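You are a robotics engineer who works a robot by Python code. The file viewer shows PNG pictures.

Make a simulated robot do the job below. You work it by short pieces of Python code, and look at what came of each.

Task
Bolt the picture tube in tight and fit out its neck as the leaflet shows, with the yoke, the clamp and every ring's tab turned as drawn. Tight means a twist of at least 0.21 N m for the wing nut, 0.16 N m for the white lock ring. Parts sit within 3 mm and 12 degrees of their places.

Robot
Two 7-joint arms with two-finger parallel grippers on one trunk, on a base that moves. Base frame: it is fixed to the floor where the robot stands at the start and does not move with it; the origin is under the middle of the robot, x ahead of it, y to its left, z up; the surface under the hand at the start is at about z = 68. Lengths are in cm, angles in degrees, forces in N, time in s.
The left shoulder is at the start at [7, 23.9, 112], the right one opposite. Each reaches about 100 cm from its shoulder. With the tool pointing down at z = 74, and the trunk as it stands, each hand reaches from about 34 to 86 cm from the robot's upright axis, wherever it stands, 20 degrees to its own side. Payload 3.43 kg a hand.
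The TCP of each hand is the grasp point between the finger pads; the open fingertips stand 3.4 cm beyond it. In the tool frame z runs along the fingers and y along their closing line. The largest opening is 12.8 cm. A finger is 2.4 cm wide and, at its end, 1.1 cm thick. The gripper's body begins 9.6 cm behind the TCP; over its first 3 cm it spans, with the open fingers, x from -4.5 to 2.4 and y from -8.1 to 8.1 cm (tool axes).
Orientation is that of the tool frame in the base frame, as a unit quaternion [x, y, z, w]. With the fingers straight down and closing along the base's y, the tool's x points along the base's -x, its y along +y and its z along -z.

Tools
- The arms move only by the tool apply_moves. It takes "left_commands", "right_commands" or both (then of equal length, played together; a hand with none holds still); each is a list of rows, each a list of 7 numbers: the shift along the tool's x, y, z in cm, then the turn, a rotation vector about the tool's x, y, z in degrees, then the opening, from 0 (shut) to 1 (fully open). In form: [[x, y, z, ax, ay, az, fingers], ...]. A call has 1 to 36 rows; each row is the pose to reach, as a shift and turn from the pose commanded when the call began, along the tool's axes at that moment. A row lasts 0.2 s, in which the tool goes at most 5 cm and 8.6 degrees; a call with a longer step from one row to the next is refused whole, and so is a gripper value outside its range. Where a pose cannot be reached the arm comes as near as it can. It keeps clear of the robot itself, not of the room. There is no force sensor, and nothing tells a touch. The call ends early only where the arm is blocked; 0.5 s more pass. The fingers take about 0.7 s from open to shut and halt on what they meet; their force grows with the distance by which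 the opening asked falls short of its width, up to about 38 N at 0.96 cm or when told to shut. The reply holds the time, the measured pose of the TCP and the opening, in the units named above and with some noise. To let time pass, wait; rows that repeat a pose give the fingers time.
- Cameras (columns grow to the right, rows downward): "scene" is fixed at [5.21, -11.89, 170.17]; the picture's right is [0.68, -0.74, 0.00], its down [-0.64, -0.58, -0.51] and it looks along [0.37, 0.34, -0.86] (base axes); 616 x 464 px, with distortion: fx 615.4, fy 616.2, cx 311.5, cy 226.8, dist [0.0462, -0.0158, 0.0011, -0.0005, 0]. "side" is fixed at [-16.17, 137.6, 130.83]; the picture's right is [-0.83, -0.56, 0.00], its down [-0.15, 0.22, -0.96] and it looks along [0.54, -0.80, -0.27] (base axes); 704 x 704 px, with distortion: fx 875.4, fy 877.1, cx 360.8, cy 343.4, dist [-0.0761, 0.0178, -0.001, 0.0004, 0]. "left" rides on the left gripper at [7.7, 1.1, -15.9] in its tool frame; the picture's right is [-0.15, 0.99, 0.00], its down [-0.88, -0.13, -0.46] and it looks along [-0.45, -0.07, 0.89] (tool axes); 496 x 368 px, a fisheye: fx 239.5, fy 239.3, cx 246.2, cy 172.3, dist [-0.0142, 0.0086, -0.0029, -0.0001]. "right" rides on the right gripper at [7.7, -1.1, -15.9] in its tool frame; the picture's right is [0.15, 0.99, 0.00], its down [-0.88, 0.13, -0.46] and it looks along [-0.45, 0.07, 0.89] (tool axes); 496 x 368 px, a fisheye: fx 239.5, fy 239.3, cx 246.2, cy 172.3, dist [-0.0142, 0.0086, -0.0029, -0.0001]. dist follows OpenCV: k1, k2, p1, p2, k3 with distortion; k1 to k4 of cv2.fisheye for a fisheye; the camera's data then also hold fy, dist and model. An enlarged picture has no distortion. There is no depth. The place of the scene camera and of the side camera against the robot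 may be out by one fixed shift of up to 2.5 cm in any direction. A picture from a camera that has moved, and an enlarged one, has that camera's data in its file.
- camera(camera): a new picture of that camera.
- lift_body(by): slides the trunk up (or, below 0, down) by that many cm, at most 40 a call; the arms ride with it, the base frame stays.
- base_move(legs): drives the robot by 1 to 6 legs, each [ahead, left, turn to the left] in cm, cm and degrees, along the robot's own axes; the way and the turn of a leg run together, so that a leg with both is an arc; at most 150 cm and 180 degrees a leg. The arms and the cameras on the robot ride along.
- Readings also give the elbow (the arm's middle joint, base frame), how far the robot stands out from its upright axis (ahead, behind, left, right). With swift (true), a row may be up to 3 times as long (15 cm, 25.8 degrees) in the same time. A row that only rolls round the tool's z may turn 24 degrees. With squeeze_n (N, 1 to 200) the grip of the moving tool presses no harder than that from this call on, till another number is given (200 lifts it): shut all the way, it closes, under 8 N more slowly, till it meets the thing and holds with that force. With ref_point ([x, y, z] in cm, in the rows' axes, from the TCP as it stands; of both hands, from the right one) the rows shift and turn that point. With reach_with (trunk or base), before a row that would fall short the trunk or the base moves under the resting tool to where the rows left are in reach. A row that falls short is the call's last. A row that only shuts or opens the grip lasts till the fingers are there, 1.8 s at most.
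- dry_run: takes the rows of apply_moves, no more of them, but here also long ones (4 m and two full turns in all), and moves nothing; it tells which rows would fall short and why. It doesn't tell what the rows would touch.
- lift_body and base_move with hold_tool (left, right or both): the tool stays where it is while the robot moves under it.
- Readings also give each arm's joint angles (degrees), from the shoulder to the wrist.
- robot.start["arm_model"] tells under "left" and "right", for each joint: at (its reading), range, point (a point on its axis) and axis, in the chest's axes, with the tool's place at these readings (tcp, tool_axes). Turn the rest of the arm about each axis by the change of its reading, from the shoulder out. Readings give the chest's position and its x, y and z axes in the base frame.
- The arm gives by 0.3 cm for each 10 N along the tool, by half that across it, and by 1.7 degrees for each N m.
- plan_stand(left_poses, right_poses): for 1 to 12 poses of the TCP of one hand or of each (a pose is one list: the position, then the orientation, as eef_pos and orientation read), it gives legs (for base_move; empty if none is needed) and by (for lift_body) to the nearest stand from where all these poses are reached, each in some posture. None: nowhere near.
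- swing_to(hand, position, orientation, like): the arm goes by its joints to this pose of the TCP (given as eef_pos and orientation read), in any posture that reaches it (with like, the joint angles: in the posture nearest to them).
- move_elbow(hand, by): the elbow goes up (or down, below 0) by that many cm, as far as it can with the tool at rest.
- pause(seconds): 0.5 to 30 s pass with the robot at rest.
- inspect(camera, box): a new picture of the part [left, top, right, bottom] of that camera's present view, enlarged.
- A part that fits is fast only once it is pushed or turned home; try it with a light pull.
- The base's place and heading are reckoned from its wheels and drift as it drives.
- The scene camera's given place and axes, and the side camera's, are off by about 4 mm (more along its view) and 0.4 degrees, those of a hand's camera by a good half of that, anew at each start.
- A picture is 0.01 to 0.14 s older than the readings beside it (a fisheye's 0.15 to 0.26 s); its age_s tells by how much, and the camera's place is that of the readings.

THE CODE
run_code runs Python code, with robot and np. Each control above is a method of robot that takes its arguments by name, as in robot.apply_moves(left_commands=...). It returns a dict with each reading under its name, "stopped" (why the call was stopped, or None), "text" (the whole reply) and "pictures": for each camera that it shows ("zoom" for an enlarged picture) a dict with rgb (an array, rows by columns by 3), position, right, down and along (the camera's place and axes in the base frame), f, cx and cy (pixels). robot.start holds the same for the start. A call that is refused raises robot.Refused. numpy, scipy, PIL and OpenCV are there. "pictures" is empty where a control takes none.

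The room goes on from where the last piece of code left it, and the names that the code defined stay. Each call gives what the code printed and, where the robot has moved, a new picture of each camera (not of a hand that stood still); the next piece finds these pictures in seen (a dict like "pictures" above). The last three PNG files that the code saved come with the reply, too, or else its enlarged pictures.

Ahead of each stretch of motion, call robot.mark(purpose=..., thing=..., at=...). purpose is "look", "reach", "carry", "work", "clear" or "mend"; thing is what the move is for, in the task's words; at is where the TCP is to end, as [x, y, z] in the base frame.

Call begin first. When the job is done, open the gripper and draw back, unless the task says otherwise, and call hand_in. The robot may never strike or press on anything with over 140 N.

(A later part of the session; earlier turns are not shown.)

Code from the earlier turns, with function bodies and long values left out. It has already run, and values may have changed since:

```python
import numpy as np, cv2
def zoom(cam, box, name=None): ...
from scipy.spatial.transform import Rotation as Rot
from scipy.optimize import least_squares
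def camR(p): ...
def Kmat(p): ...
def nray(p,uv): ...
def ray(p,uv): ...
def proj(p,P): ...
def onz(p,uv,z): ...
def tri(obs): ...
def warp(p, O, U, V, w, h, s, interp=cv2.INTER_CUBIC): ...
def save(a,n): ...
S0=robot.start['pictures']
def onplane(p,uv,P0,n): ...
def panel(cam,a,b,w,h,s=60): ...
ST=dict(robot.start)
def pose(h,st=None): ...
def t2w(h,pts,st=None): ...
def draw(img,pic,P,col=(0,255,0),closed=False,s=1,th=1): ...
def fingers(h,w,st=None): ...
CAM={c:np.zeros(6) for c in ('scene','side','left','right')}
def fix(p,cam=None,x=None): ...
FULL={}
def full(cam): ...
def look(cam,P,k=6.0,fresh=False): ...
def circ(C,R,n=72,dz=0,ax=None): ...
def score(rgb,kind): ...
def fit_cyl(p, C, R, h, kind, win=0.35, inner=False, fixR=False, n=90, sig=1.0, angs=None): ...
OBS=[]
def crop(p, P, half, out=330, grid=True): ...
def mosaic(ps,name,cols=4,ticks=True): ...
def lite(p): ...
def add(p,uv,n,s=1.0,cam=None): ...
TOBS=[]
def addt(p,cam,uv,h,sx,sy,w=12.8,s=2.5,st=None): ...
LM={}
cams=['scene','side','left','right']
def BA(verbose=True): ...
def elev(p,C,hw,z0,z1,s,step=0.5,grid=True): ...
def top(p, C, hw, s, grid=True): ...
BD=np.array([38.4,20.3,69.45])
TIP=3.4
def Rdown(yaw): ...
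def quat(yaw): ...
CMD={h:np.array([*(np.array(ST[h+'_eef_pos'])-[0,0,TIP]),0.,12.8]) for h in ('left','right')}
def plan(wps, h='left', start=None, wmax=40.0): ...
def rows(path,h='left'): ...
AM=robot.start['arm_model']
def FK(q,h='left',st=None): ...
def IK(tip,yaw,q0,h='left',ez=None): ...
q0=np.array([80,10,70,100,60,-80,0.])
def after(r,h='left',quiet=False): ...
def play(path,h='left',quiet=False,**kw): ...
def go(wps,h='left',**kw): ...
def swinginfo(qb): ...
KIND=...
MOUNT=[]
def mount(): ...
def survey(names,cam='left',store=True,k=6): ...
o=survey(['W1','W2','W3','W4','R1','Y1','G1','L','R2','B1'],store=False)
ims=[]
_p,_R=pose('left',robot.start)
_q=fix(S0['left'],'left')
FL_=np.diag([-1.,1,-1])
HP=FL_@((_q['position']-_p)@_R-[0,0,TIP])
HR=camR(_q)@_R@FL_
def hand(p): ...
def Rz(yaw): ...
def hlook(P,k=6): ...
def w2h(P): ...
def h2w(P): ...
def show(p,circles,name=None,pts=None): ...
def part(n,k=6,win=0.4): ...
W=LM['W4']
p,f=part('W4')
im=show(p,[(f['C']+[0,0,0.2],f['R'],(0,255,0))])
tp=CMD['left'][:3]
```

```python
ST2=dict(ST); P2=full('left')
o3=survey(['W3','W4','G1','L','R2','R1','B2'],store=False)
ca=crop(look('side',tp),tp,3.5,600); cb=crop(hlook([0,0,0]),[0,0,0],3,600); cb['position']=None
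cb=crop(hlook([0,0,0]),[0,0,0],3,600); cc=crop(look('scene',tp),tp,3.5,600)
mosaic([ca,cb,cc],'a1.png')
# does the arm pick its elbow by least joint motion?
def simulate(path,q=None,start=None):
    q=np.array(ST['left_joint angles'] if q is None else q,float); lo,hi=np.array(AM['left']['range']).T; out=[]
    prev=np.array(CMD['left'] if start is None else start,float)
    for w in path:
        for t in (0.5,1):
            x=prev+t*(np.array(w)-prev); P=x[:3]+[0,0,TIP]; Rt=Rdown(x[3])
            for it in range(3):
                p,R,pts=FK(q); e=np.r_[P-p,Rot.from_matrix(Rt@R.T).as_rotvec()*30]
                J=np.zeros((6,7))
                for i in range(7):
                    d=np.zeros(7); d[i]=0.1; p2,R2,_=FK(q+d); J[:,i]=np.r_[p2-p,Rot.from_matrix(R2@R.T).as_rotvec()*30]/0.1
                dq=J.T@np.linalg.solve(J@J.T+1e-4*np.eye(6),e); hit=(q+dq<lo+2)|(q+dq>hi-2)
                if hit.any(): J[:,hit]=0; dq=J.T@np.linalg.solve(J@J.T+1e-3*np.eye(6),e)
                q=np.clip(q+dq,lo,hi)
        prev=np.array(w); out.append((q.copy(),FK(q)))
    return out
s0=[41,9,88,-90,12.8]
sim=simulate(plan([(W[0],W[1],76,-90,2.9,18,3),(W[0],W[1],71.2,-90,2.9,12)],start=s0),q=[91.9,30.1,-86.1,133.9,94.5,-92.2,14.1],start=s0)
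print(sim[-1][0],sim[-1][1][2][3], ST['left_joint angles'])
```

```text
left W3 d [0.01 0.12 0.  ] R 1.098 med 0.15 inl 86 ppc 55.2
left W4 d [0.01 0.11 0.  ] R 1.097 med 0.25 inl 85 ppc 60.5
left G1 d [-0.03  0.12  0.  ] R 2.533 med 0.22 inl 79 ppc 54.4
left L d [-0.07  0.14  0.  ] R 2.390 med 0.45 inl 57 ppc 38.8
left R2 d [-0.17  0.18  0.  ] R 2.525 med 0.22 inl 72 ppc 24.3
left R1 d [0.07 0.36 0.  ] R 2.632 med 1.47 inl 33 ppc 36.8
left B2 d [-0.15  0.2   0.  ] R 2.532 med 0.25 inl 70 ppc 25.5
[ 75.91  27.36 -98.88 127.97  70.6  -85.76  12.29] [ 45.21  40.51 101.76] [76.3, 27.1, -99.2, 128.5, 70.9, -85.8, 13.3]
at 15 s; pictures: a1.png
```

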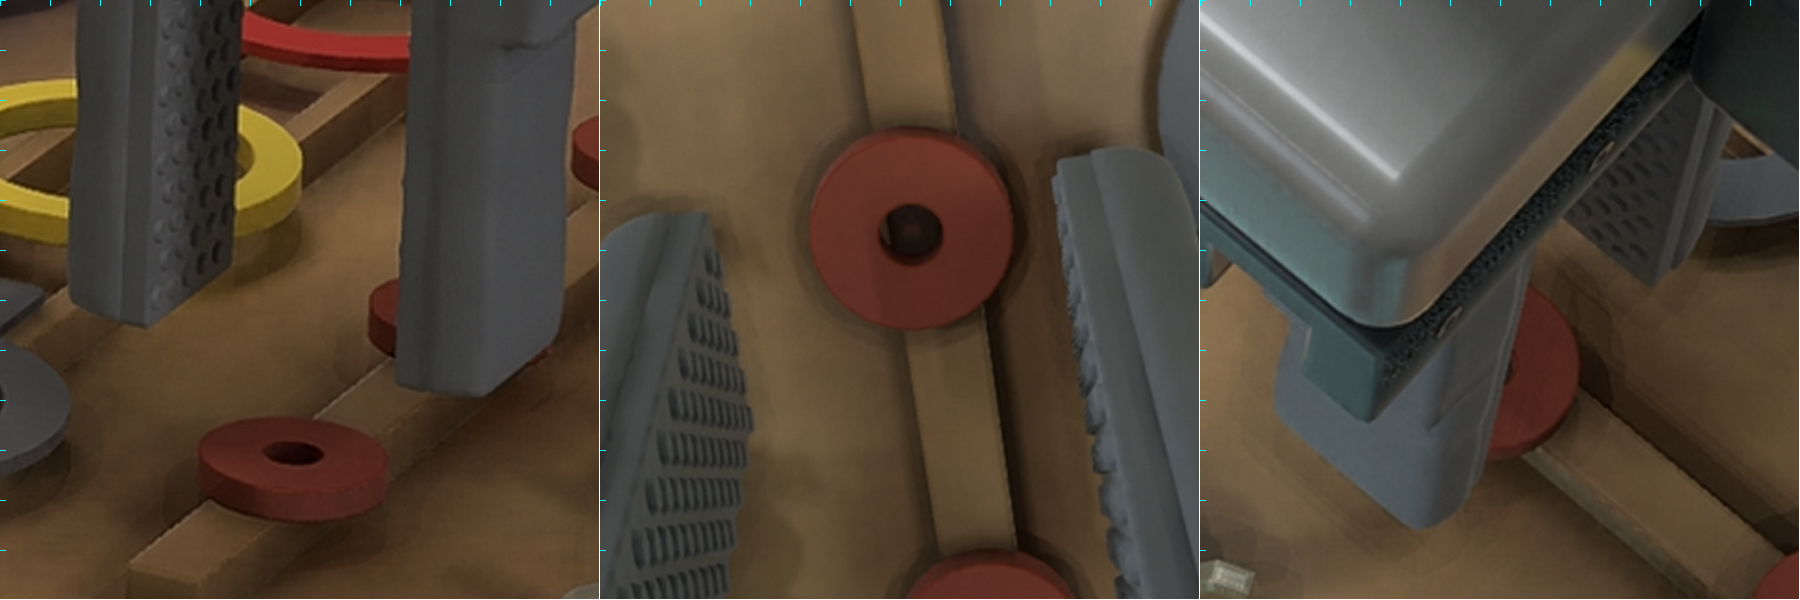

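```python
# observations for the left hand camera are tied to a stop; the tool pose of each stop is solved too
STOPS={}
MG_p=np.mean([m[0] for m in MOUNT]+[np.array([7.66,0.99,-15.93])],0); _u,_,_v=np.linalg.svd(np.mean([m[1] for m in MOUNT],0)); MG_R=_u@_v
print(MG_p)
def newstop(name,st,pic):
    p,R=pose('left',st); R2=pic['R0'].T@MG_R; p2=pic['p0']-R2@MG_p
    STOPS[name]=dict(p=(p+p2)/2,R=Rot.from_matrix([R,R2]).mean().as_matrix(),x=np.zeros(6),w=st['left_width'])
st1=dict(left_eef_pos=[41.12,9.1,91.42],left_orientation=[0.707,0.707,-0.002,0.001],left_width=12.79)
newstop('s0',robot.start,fix(S0['left'],'left')); newstop('s1',st1,o['W1'][0]); newstop('s2',ST2,P2)
O2=[]  # (pic,uv,landmark or finger tuple,sigma,stop)
for p,uv,n,s in OBS: O2.append((p,uv,n,s,'s0'))
for n,(p,f) in o.items(): O2.append((lite(p),f['uv'],n,1.0,'s1'))
for n,(p,f) in o3.items():
    if f['inl']>55: O2.append((lite(p),f['uv'],n,1.2,'s2'))
for p,uv,_,(sx,sy,w),s,h in TOBS:
    if h=='left': O2.append((p,uv,(sx,sy),s,'s0'))
for p,uv,k,s in [(ca,(147,326),(1,1),3),(ca,(230,266),(-1,1),3),(ca,(396,383),(1,-1),3),(cb,(107,212),(1,-1),3),(cb,(152,432),(-1,-1),4),(cb,(458,160),(1,1),3),(cc,(452,288),(-1,1),3)]:
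    O2.append((lite(p),np.array(uv,float),k,s,'s2'))
FG=np.array([1.12,0.08,0.08,3.4])
def leftpic(p,stop,xs,xh):
    S=STOPS[stop]; R=Rot.from_rotvec(xs[:3]).as_matrix()@S['R']; t=S['p']+xs[3:]
    Rc=Rot.from_rotvec(xh[:3]).as_matrix().T@MG_R@R.T
    q=dict(p); q.update(position=t+R@(MG_p+xh[3:]@MG_R),right=Rc[0],down=Rc[1],along=Rc[2]); return q
def BA2():
    global HP,HR,FG
    names=[n for n in sorted({o[2] for o in O2 if isinstance(o[2],str)}) if sum(o[2]==n for o in O2)>1]
    sn=list(STOPS); x0=np.concatenate([CAM[c] for c in cams]+[np.zeros(3),FG]+[STOPS[s]['x'] for s in sn]+[LM[n] for n in names])
    si={s:31+6*i for i,s in enumerate(sn)}; b=31+6*len(sn); idx={n:b+3*i for i,n in enumerate(names)}
    use=[o for o in O2 if not isinstance(o[2],str) or o[2] in idx]
    def res(x,parts=False):
        cx={c:x[6*i:6*i+6] for i,c in enumerate(cams)}; sh=x[24:27]; hw,dy0,dy1,zt=x[27:31]; r=[]
        for p,uv,n,s,stop in use:
            xs=x[si[stop]:si[stop]+6]
            q=leftpic(p,stop,xs,cx['left']) if p['cam']=='left' else fix(p,x=cx[p['cam']])
            if isinstance(n,str): P=x[idx[n]:idx[n]+3]
            else:
                S=STOPS[stop]; P=S['p']+xs[3:]+Rot.from_rotvec(xs[:3]).as_matrix()@S['R']@np.array([n[0]*hw,n[1]*(S['w']/2+(dy0 if S['w']>12 else dy1)),zt])
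            r.append((proj(q,P)-uv)/s)
        pr=[]
        for c in cams:
            if c in('scene','side'): pr+=[cx[c][:3]/np.radians(0.35),(cx[c][3:]-camR(S0[c])@sh)/np.array([0.35,0.35,0.6])]
            else: pr+=[cx[c][:3]/np.radians(0.22),cx[c][3:]/np.array([0.22,0.22,0.3])]
        for s in sn: pr+=[x[si[s]:si[s]+3]/np.radians(0.08),x[si[s]+3:si[s]+6]/0.06]
        pr+=[sh/1.5,[(hw-1.12)/0.08,(dy0-0.08)/0.1,(dy1-0.08)/0.1,(zt-3.4)/0.1]]
        return r if parts else np.concatenate(r+pr)
    s=least_squares(res,x0,loss='soft_l1',f_scale=2.0,x_scale='jac',max_nfev=25); x=s.x
    for i,c in enumerate(cams): CAM[c]=x[6*i:6*i+6].copy(); print(c,np.degrees(CAM[c][:3]),CAM[c][3:])
    for n in names: LM[n]=x[idx[n]:idx[n]+3].copy()
    for k in sn: STOPS[k]['x']=x[si[k]:si[k]+6].copy(); print(k,np.degrees(STOPS[k]['x'][:3]),STOPS[k]['x'][3:],'tcp',STOPS[k]['p']+STOPS[k]['x'][3:])
    FG=x[27:31].copy(); print('shift',x[24:27],'finger',FG,'cost',s.cost)
    xh=CAM['left']; HP=FL_@(MG_p+xh[3:]@MG_R-[0,0,TIP]); HR=Rot.from_rotvec(xh[:3]).as_matrix().T@MG_R@FL_; print('HP',HP)
    for o_,v in zip(use,res(x,True)):
        if np.linalg.norm(v)>2.2: print('  off',o_[0]['cam'],o_[2],o_[4],v)
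    return names
import time; t0=time.time()
for n in BA2(): print(n,LM[n])
print(time.time()-t0)
```

```text
[  7.62   1.01 -15.88]
scene [ 0.02 -0.12  0.14] [0.31 0.09 1.91]
side [0.09 0.26 0.26] [-0.3   1.3   0.08]
left [-0.14 -0.01  0.19] [ 0.24  0.21 -0.41]
right [-0.06 -0.01 -0.06] [-0.22  0.08  0.06]
s0 [-0.06 -0.01  0.01] [ 0.04 -0.01  0.01] tcp [ 34.79  27.47 116.73]
s1 [0.   0.05 0.04] [-0.03 -0.01 -0.04] tcp [41.05  9.05 91.44]
s2 [ 0.   -0.09 -0.05] [-0.02  0.03  0.02] tcp [40.95  7.21 74.59]
shift [ 0.47  0.23 -1.33] finger [1.18 0.09 0.16 3.45] cost 38.17919877503157
HP [-7.58  1.24 19.75]
  off left (1, -1) s2 [ 2.39 -0.38]
  off left (1, 1) s2 [-4.83  1.01]
  off scene (-1, 1) s2 [ 2.42 -0.41]
B1 [53.29 -7.52 69.19]
B2 [59.68 -0.21 69.17]
BR [66.27 33.54 76.95]
BRb [66.07 31.73 75.16]
FL [38.78 67.32 77.01]
FLa [37.03 67.24 75.14]
FLb [38.86 69.09 75.14]
FR [38.79 33.5  77.04]
FRa [37.05 33.59 75.13]
FRb [38.88 31.72 75.14]
G1 [46.41  7.97 69.19]
G2 [53.29 -0.22 69.18]
L [53.28  7.08 69.52]
R1 [46.98 -7.52 69.19]
R2 [59.69  7.08 69.12]
W1 [41.48 -8.82 69.29]
W2 [41.37 -4.18 69.28]
W3 [41.28  2.07 69.29]
W4 [41.1   7.26 69.28]
Y1 [46.99 -0.22 69.3 ]
Y2 [59.7  -7.52 69.29]
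anode [42.18 50.41 81.04]
13.730136394500732
at 15 s; pictures: none, as the robot has not moved
```

```python
for n in ('N1','N2','N3','N4','S','YK','CL'): LM[n]=LM[n]+[0,0.12,0.21]
BD=BD+[0,0.12,0.21]
STUD=dict(FR=np.array([38.79,33.5]),FL=np.array([38.78,67.33]),BR=np.array([66.28,33.53]),BL=np.array([66.28,67.35]))
NECK=np.array([52.53,50.43]); LUG=75.14; STOP_Z=77.0
def clearance(fk):
    p,R,pts=fk; best=1e9
    segs=[(pts[1],pts[3],5.5),(pts[3],pts[4],5.0),(pts[4],pts[5],4.5),(pts[5],pts[6],5.0)]
    N=np.c_[np.tile(NECK,(9,1)),np.linspace(85,101,9)]
    for a,b,r in segs:
        P=a+np.linspace(0,1,12)[:,None]*(b-a); best=min(best,np.linalg.norm(P[:,None]-N[None],axis=2).min()-r-1.5)
    return best
def simrep(wps,q=None,start=None,label=''):
    path=plan(wps,start=start); sim=simulate(path,q,start)
    cl=[clearance(s[1]) for s in sim]; err=max(np.linalg.norm(s[1][0]-w[:3]-[0,0,TIP]) for s,w in zip(sim,path))
    print(label,'rows',len(path),'min clear %.1f end %.1f err %.2f'%(min(cl),cl[-1],err),'q',np.round(sim[-1][0]),'elb',np.round(sim[-1][1][2][3]),'maxJ2',round(max(s[0][1] for s in sim)))
    return sim[-1][0],path[-1]
def way(st,src,yaw0,yaw1,op,zend):
    # waypoints from above a part at src to above stud st
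    s=STUD[st]; L=[(src[0],src[1],76,yaw0,op,12,4)]
    ym=lambda t:yaw0+t*(yaw1-yaw0)
    if st=='FR': L+=[(s[0],s[1]-3,82,ym(.85),op,22,4)]
    if st=='FL': L+=[(36,32,84,ym(.45),op,22,8),(36.5,64,84,ym(.9),op,22,4)]
    if st=='BR': L+=[(58,22,84,ym(.6),op,22,8),(s[0]-1,s[1]-1.5,82,ym(.92),op,22,3)]
    if st=='BL': L+=[(35,32,86,ym(.3),op,22,8),(36,69,86,ym(.6),op,22,10),(s[0]-1,s[1]+3,84,ym(.92),op,22,4)]
    return L+[(s[0],s[1],zend,yaw1,op,8)]
c0=CMD['left'].copy(); chest0=list(ST['chest position'])
for dz,ez in ((0,None),(0,112),(8,None),(12,None)):
    ST['chest position']=[chest0[0],chest0[1],chest0[2]+dz]
    q=np.array(ST['left_joint angles'])
    if dz: q=simulate(np.linspace(c0+[0,0,dz,0,0],c0,8),q,c0+[0,0,dz,0,0])[-1][0]
    if ez: q=IK(c0[:3],-90,q,ez=ez)[0]
    print('--',dz,ez,np.round(q),np.round(FK(q)[2][3]))
    for st in STUD: simrep(way(st,W,-90,-90,2,75.2),q,c0,st)
    simrep([(41,7,80,-90,2,20,4),(50,40,104,-90,2,20,5),(52.5,50.4,103,-90,2,20,1),(52.5,50.4,94,-90,2,20)],q,c0,'neck')
ST['chest position']=chest0
```

```text
-- 0 None [ 76.  27. -99. 128.  71. -86.  13.] [ 45.  40. 102.]
FR rows 12 min clear 4.5 end 13.2 err 0.00 q [ 80.  71. -99. 138.  75. -81. -22.] elb [ 24.  63. 109.] maxJ2 71
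FL rows 22 min clear 4.6 end 15.3 err 1.54 q [  85.   95. -101.   99.   88.  -74.  -86.] elb [  6.  67. 111.] maxJ2 100
BR rows 15 min clear -0.1 end -0.1 err 0.00 q [ 83.  46. -93.  86.  86. -81. -50.] elb [ 39.  52. 108.] maxJ2 47
BL rows 29 min clear 4.7 end 7.7 err 1.88 q [  81.   53.  -91.   39.   93.  -81. -104.] elb [ 35.  56. 107.] maxJ2 100
neck rows 20 min clear 5.3 end 8.0 err 0.00 q [  96.   73.  -84.  102.   95. -102.  -61.] elb [ 22.  64. 114.] maxJ2 73
-- 0 112 [  92.   22. -118.  128.   74.  -67.   18.] [ 48.  37. 112.]
FR rows 12 min clear 11.2 end 13.1 err 0.00 q [ 105.   67. -128.  138.   75.  -69.  -18.] elb [ 26.  62. 115.] maxJ2 67
FL rows 22 min clear 10.4 end 15.3 err 1.54 q [ 116.   97. -128.   99.   85.  -79.  -86.] elb [  6.  67. 109.] maxJ2 101
BR rows 15 min clear 3.9 end 3.9 err 0.00 q [  96.   44. -116.   86.   97.  -69.  -50.] elb [ 40.  51. 114.] maxJ2 44
BL rows 29 min clear 8.0 end 8.0 err 1.88 q [  91.   52. -119.   39.  113.  -73. -106.] elb [ 36.  56. 111.] maxJ2 101
neck rows 20 min clear 8.0 end 8.0 err 0.00 q [ 119.   72. -113.  102.  100.  -93.  -62.] elb [ 21.  64. 119.] maxJ2 72
-- 8 None [  69.   27. -104.  122.   62.  -81.   10.] [ 44.  40. 105.]
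FR rows 12 min clear 6.9 end 13.3 err 0.00 q [  75.   68. -107.  133.   64.  -72.  -20.] elb [ 25.  62. 114.] maxJ2 68
FL rows 22 min clear 6.9 end 15.3 err 0.58 q [  80.   91. -109.   95.   87.  -61.  -85.] elb [  9.  67. 118.] maxJ2 98
BR rows 15 min clear 2.7 end 2.7 err 0.00 q [ 78.  44. -97.  81.  83. -73. -51.] elb [ 39.  51. 112.] maxJ2 46
BL rows 29 min clear 6.9 end 7.1 err 1.31 q [  75.   48.  -97.   29.  101.  -73. -110.] elb [ 37.  53. 112.] maxJ2 99
neck rows 20 min clear 7.1 end 8.0 err 0.00 q [ 92.  75. -91. 104.  91. -91. -61.] elb [ 22.  64. 120.] maxJ2 75
-- 12 None [  66.   26. -106.  118.   58.  -78.    8.] [ 43.  40. 107.]
FR rows 12 min clear 8.4 end 13.3 err 0.00 q [  72.   66. -110.  129.   59.  -68.  -19.] elb [ 26.  61. 116.] maxJ2 66
FL rows 22 min clear 8.4 end 15.3 err 0.00 q [  77.   88. -113.   92.   88.  -55.  -85.] elb [ 11.  66. 122.] maxJ2 96
BR rows 15 min clear 4.1 end 4.1 err 0.00 q [ 75.  42. -99.  78.  83. -69. -52.] elb [ 40.  50. 115.] maxJ2 45
BL rows 29 min clear 5.1 end 5.1 err 0.51 q [  71.   40.  -98.   13.  107.  -71. -119.] elb [ 40.  49. 112.] maxJ2 98
neck rows 20 min clear 8.0 end 8.0 err 0.00 q [ 90.  74. -95. 104.  89. -85. -61.] elb [ 22.  64. 124.] maxJ2 75
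at 15 s; pictures: none, as the robot has not moved
```

```python
DZ=-0.06   # true fingertip height minus commanded
def w2h(P): c=CMD['left']; return Rz(-c[3])@(np.array(P,float)-c[:3]-[0,0,DZ])
def h2w(P): c=CMD['left']; return Rz(c[3])@np.array(P,float)+c[:3]+[0,0,DZ]
def grip(n,quiet=False):
    c=CMD['left'].copy(); c[4]=0; return play([c],squeeze_n=n,quiet=quiet)
p,f=part('W4'); T=h2w(f['C'])
robot.mark(purpose='reach',thing='washer',at=[T[0],T[1],68.98+TIP])
go([(T[0],T[1],70,-90,2.5,5,0.5),(T[0],T[1],68.98,-90,2.5,4)])
grip(15)
p=hlook([0,0,0.3]); f=fit_cyl(p,[0,0,0.36],1.1,0.4,'red',fixR=True,angs=np.r_[-50:51:3,130:231:3]); print(f['C'],f['med'],f['inl'])
show(p,[(f['C']+[0,0,0.2],1.1,(0,255,0))],'a1.png')
save(elev(look('side',T),T,4,67,73,80),'a2.png')
robot.mark(purpose='carry',thing='washer',at=[T[0],T[1],78.98+TIP])
r=robot.lift_body(by=10); CMD['left'][2]+=10; CMD['right'][2]+=10; after(r)
p=hlook([0,0,0.3]); f=fit_cyl(p,[0,0,0.36],1.1,0.4,'red',fixR=True,angs=np.r_[-50:51:3,130:231:3]); print(f['C'],f['med'],f['inl'])
show(p,[(f['C']+[0,0,0.2],1.1,(0,255,0))],'a3.png')
```

```text
W4 in hand [-0.07  0.17 -1.86] -> cmd xy [41.25  7.2  69.28] d [ 0.16 -0.06  0.  ] R 1.096 med 0.31 inl 86
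t 16.0 cmd [ 41.25   7.2   68.98 -90.     2.5 ] tip-cmd [ 0.02  0.01 -0.07] rot [-0.    0.16  0.16] w 2.45 q [  74.   27. -100.  127.   68.  -85.   12.] elb [ 45.  41. 101.] chest z 111.79 stop None
t 16.5 cmd [ 41.25   7.2   68.98 -90.     0.  ] tip-cmd [ 0.    0.01 -0.06] rot [0.08 0.24 0.16] w 2.11 q [  74.   27. -100.  127.   68.  -85.   12.] elb [ 45.  41. 101.] chest z 111.79 stop None
[-0.06  0.06  0.36] 0.5129348517128616 58
t 18.5 cmd [ 41.25   7.2   78.98 -90.     0.  ] tip-cmd [ 0.15 -0.06 -0.09] rot [-0.    0.16  0.16] w 2.11 q [  74.   27. -101.  126.   68.  -84.   12.] elb [ 45.  41. 110.] chest z 122.0 stop None
[-0.05  0.04  0.36] 0.4922179571110114 34
at 18 s; pictures: scene, right, left, side, a1.png, a2.png, a3.png
```

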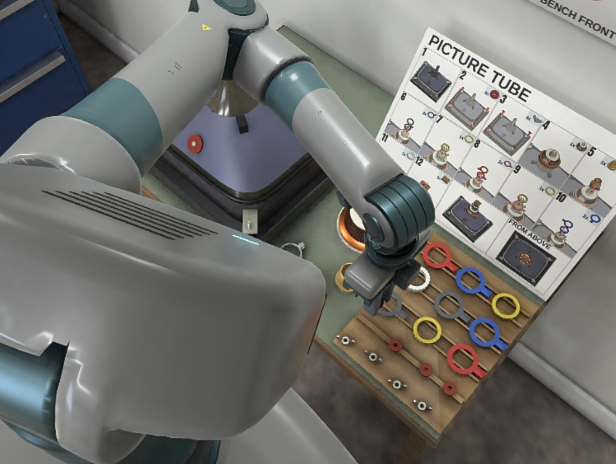

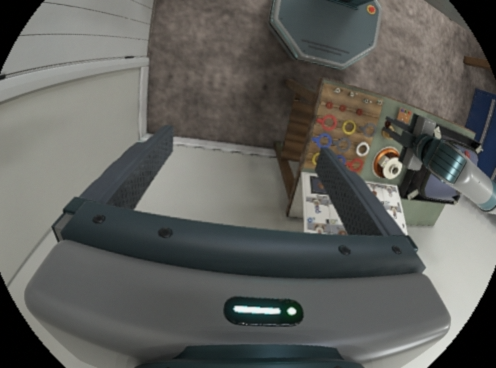

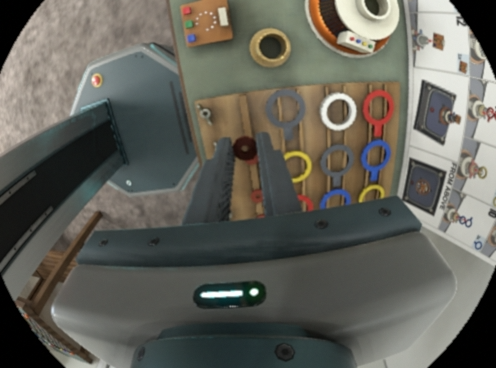

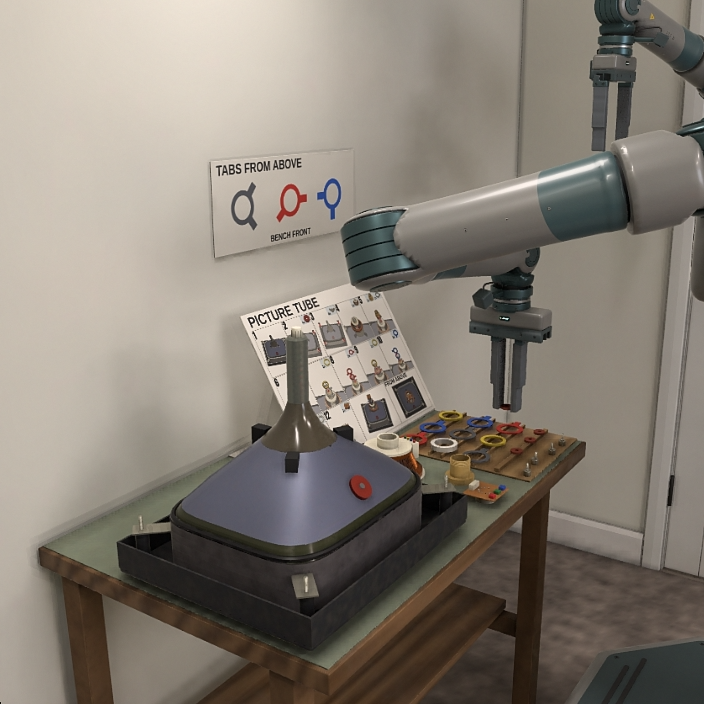

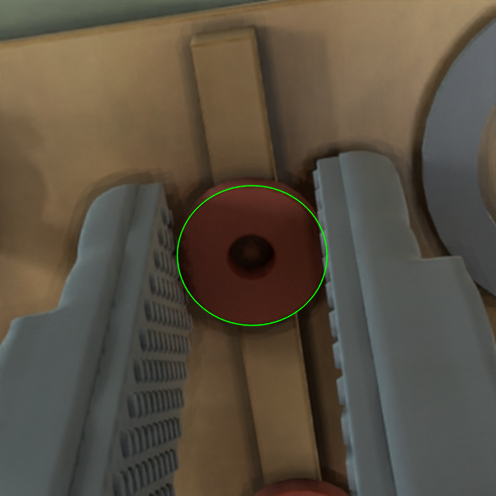

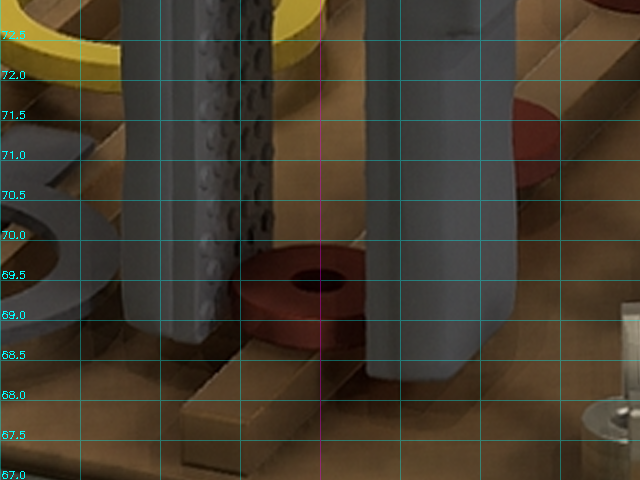

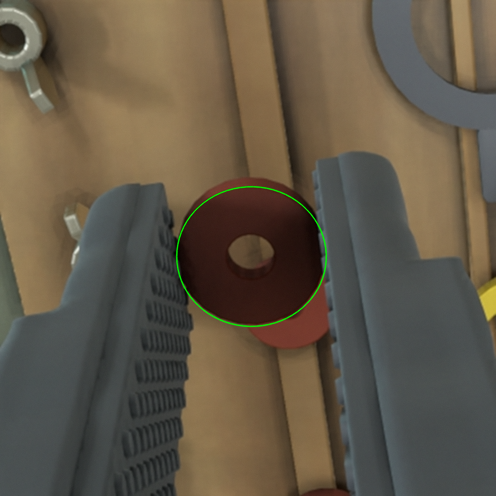

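```python
s=STUD['FR']
wps=[(s[0]+0.3,s[1]-8,80,-90,0,20,4),(s[0],s[1]-1.4,78.2,-90,0,10)]
simrep(wps)
robot.mark(purpose='carry',thing='washer',at=[s[0],s[1],75.3+TIP])
go(wps); mount()
def studview(st,half=2.2,name='a1.png'):
    P=w2h([*STUD[st],STOP_Z]); p=crop(hlook(P),P,half,600)
    im=show(p,[(P,0.19,(0,255,0)),(P-[0,0,STOP_Z-LUG],0.3,(0,255,255))]); mosaic([p,im],name); return p,P
pS,P=studview('FR'); print(P,proj(pS,P))
save(elev(look('side',[*s,77]),[*s,77],4,74,80,80),'a2.png')
```

```text
rows 10 min clear 8.2 end 14.2 err 0.00 q [  76.   66. -107.  134.   64.  -73.  -17.] elb [ 27.  62. 116.] maxJ2 66
t 21.4 cmd [ 38.79  32.1   78.2  -90.     0.  ] tip-cmd [ 0.09  0.04 -0.14] rot [-0.    0.16  0.16] w 2.11 q [  74.   66. -105.  134.   64.  -74.  -17.] elb [ 26.  62. 116.] chest z 122.0 stop None
[-1.4   0.   -1.14] [299.5 299.5]
at 21 s; pictures: scene, left, side, a1.png, a2.png
```

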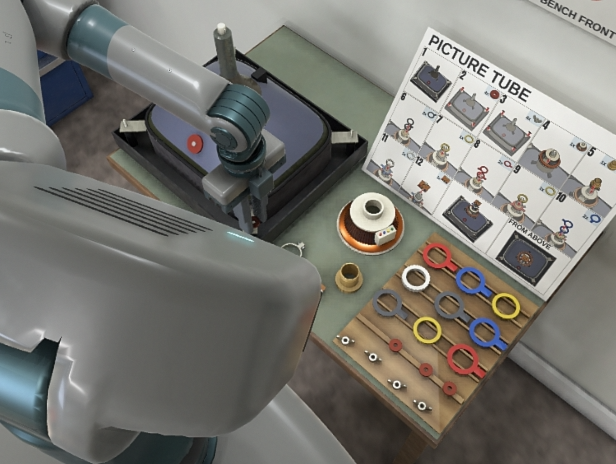

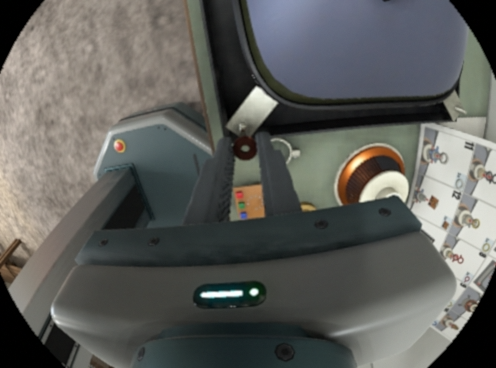

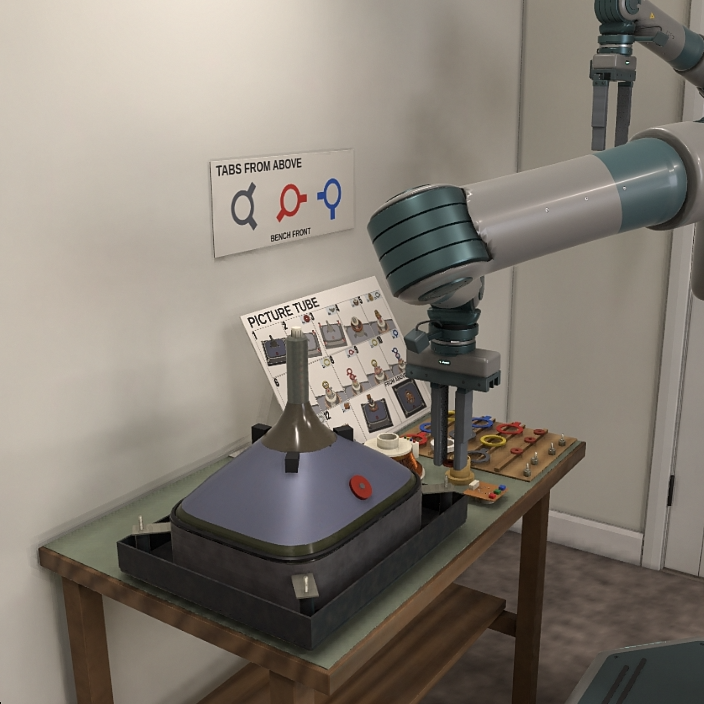

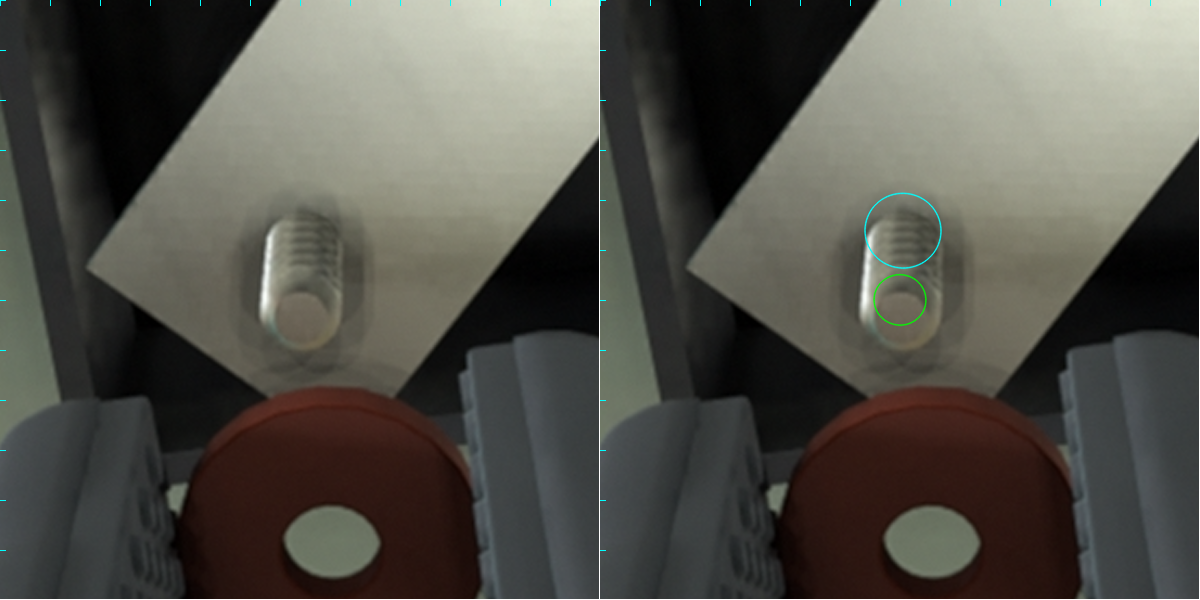

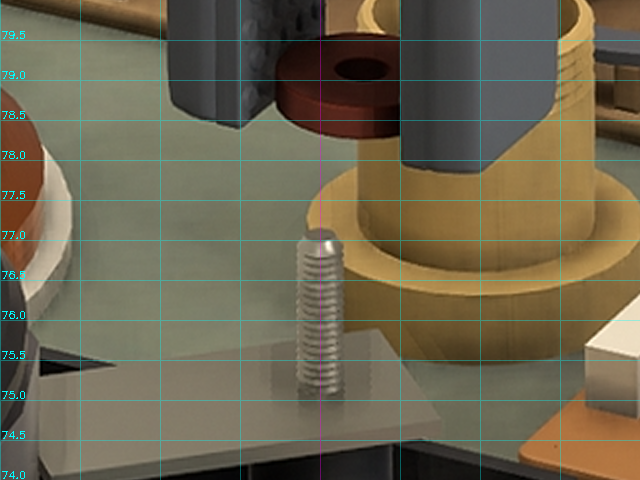

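```python
Sh=onz(pS,(302,318),-1.1); Wh=onz(pS,(332,541),0.36); print(Sh,Wh)
d=Rz(-90)@(Sh-Wh); c=CMD['left'].copy(); T=c[:2]+d[:2]; print(T,T-s)
go([(T[0],T[1],77.7,-90,0,3,0.3),(T[0],T[1],77.15,-90,0,3)]); mount()
pS,P=studview('FR',1.6)
save(elev(look('side',[*s,77]),[*s,77],3,74.5,79.5,120),'a2.png')
```

```text
[-1.27 -0.   -1.1 ] [-0.07  0.04  0.36]
[38.75 33.3 ] [-0.04 -0.2 ]
t 22.6 cmd [ 38.75  33.3   77.15 -90.     0.  ] tip-cmd [-0.01 -0.09  0.03] rot [-0.    0.16  0.16] w 2.11 q [  74.   67. -106.  133.   63.  -73.  -19.] elb [ 26.  62. 116.] chest z 122.0 stop None
at 23 s; pictures: scene, left, side, a1.png, a2.png
```

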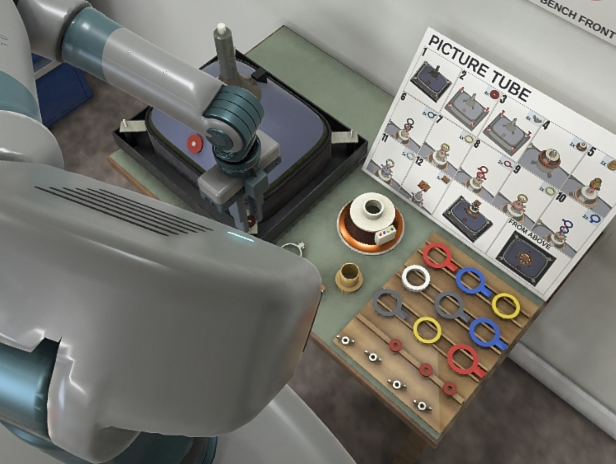

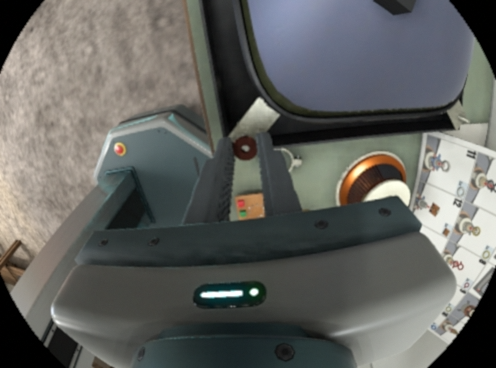

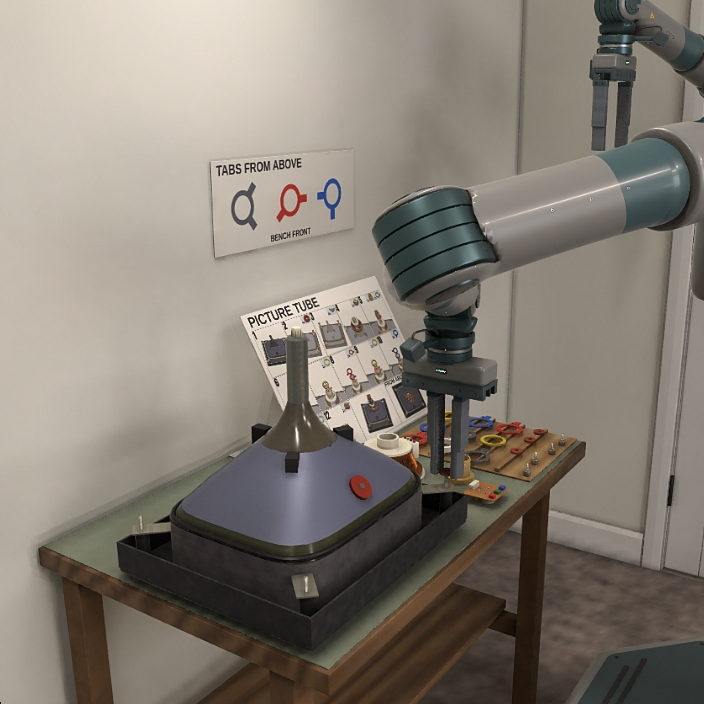

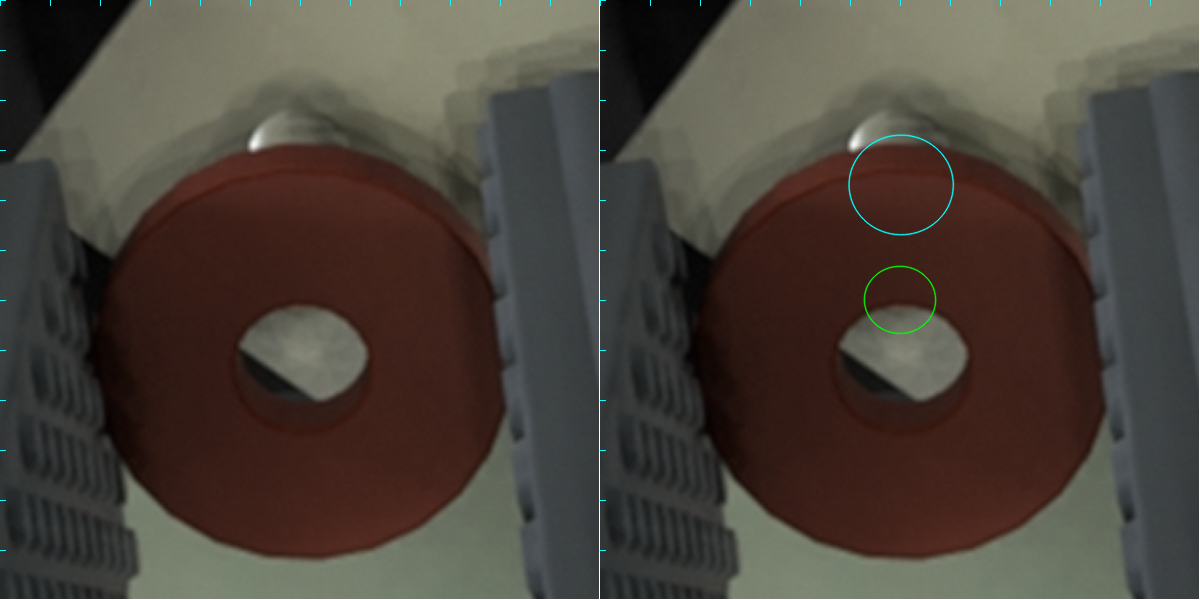

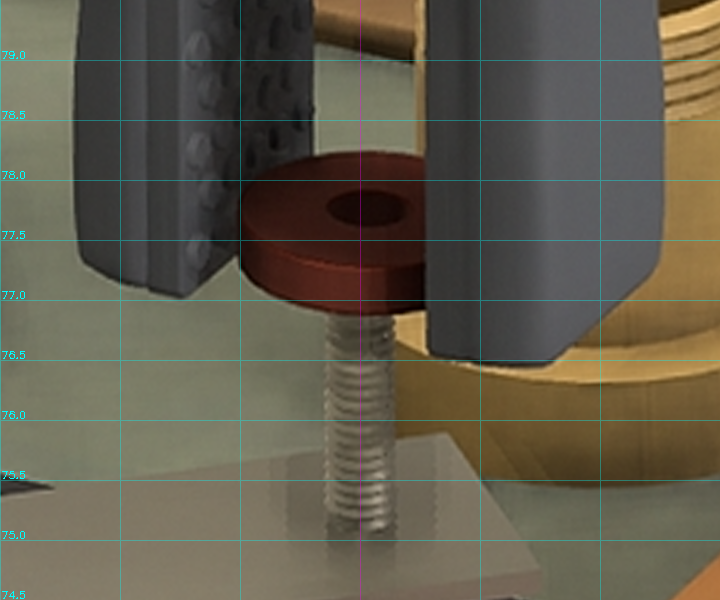

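```python
FULL.clear(); print(mount(), FULL['left']['age_s'], FULL['left']['p0'])
pS,P=studview('FR',1.6)
save(elev(look('side',[*s,77]),[*s,77],3,74.5,79.5,120),'a2.png')
for m in MOUNT: print(m[0])
```

```text
[  7.72   1.19 -15.81] 0.254 [39.96 40.93 96.39]
[  7.52   0.96 -15.99]
[  7.68   1.08 -15.73]
[  7.78   1.17 -15.97]
[  7.72   1.19 -15.81]
[  7.72   1.19 -15.81]
at 23 s; pictures: a1.png, a2.png
```

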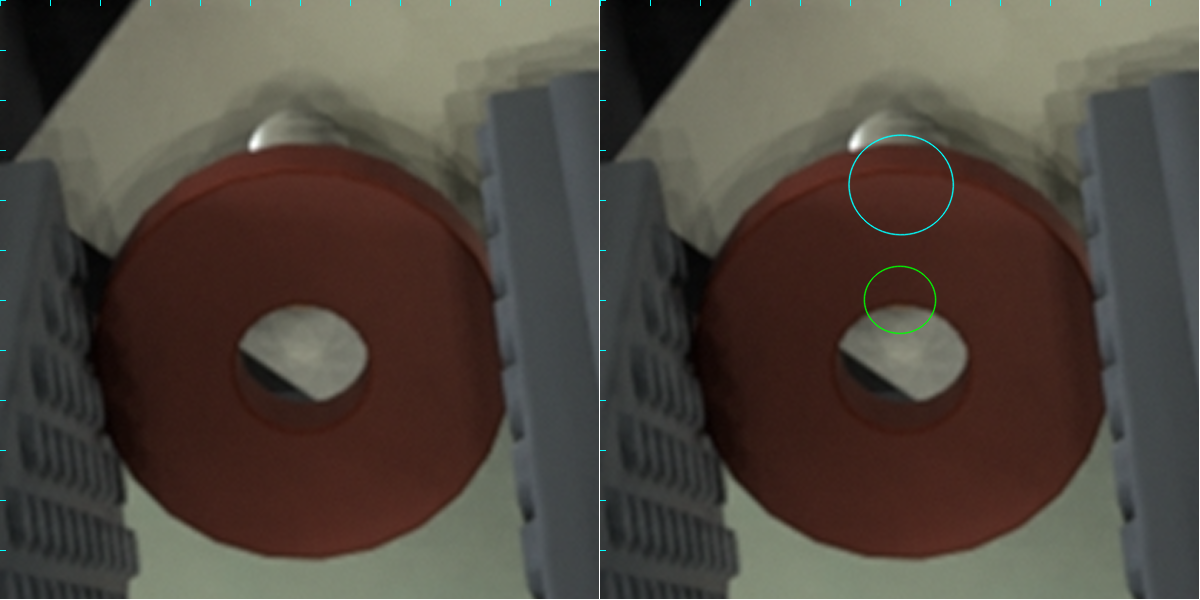

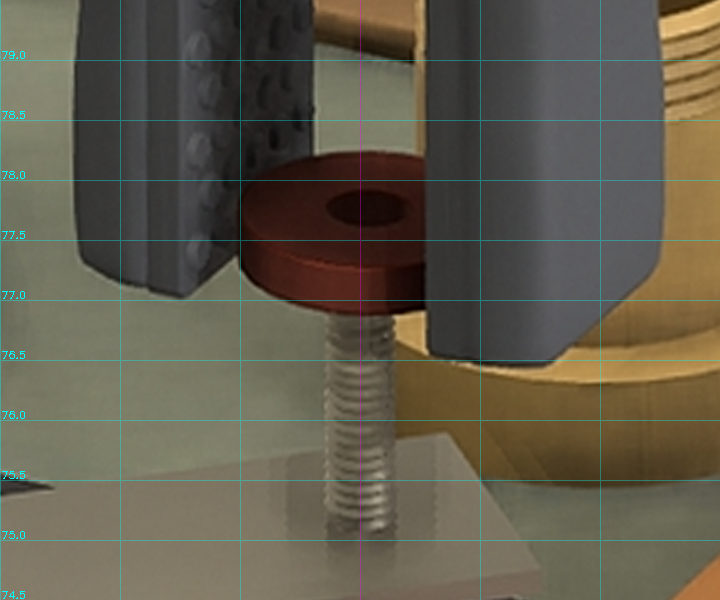

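```python
after(robot.pause(seconds=0.5)); print(mount(), FULL['left']['age_s'], FULL['left']['p0'])
pS,P=studview('FR',1.6)
save(elev(look('side',[*s,77]),[*s,77],3,74.5,79.5,120),'a2.png')
```

```text
t 23.1 cmd [ 38.75  33.3   77.15 -90.     0.  ] tip-cmd [-0.01 -0.09  0.03] rot [-0.    0.16  0.16] w 2.11 q [  74.   67. -106.  133.   63.  -73.  -19.] elb [ 26.  62. 116.] chest z 122.0 stop None
[  7.72   1.19 -15.81] 0.229 [39.96 40.93 96.39]
at 23 s; pictures: scene, side, a1.png, a2.png
```

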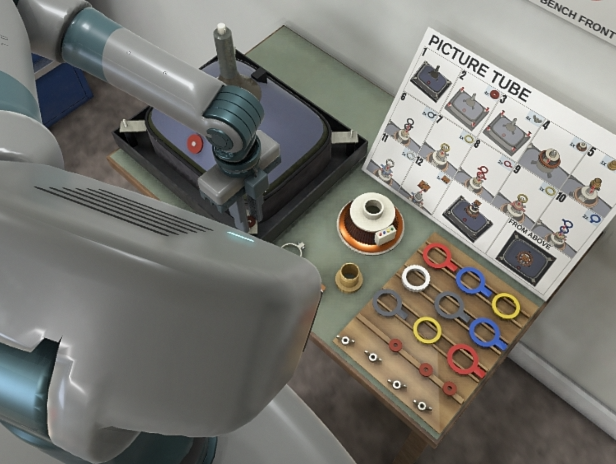

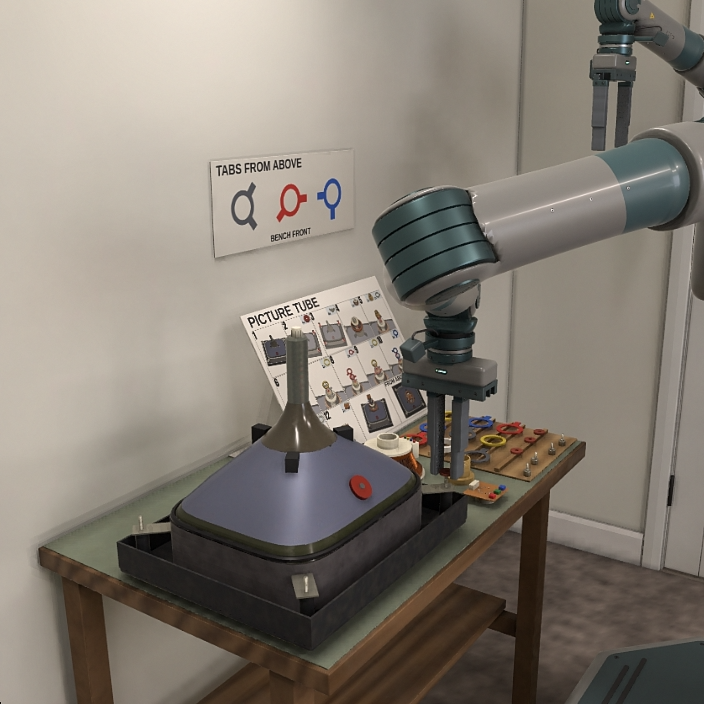

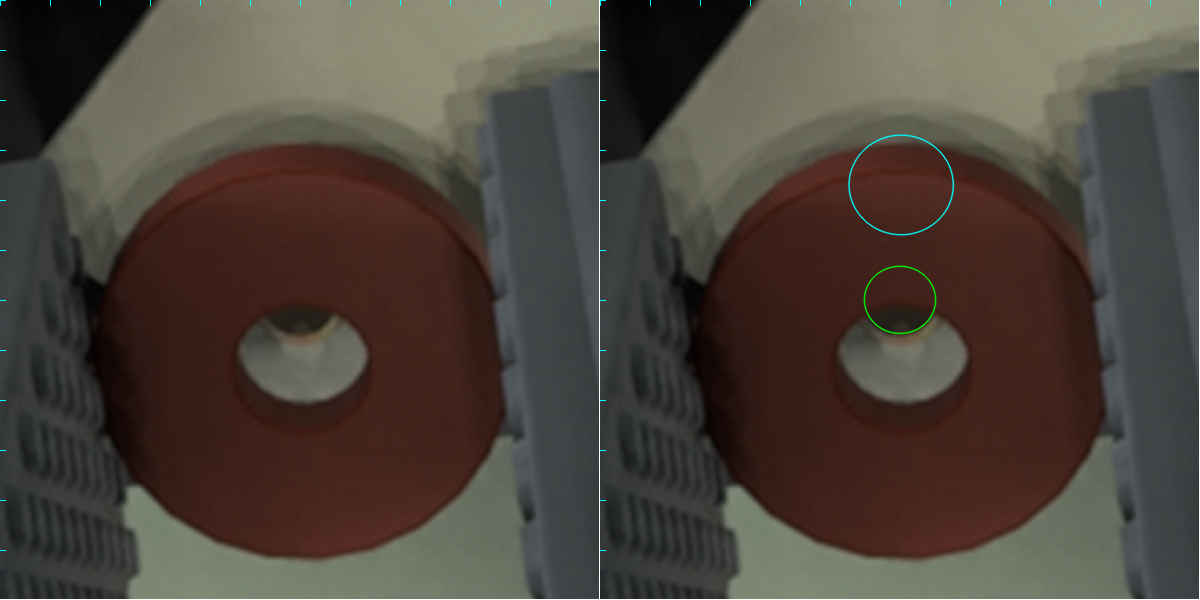

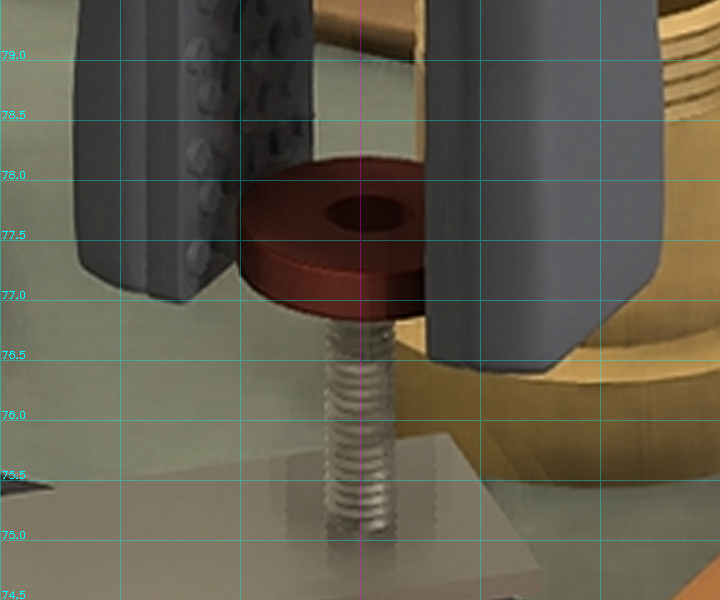

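```python
def settle():
    r=robot.pause(seconds=0.5); after(r,quiet=True)
T=np.array([38.75,33.43])
go([(T[0],T[1],77.0,-90,0,1.5),(T[0],T[1],76.5,-90,0,2),(T[0],T[1],75.28,-90,0,3)])
p=crop(hlook([0,0,0.3]),[0,0,0.3],2,480)
save(np.hstack([p['rgb'],elev(look('side',[*s,77]),[*s,77],3,74.5,78.5,120)]),'a1.png')
```

```text
t 24.5 cmd [ 38.75  33.43  75.28 -90.     0.  ] tip-cmd [-0.02 -0.13 -0.12] rot [-0.    0.16  0.16] w 2.11 q [  71.   67. -106.  131.   61.  -71.  -19.] elb [ 26.  62. 115.] chest z 122.0 stop None
at 24 s; pictures: scene, left, side, a1.png
```

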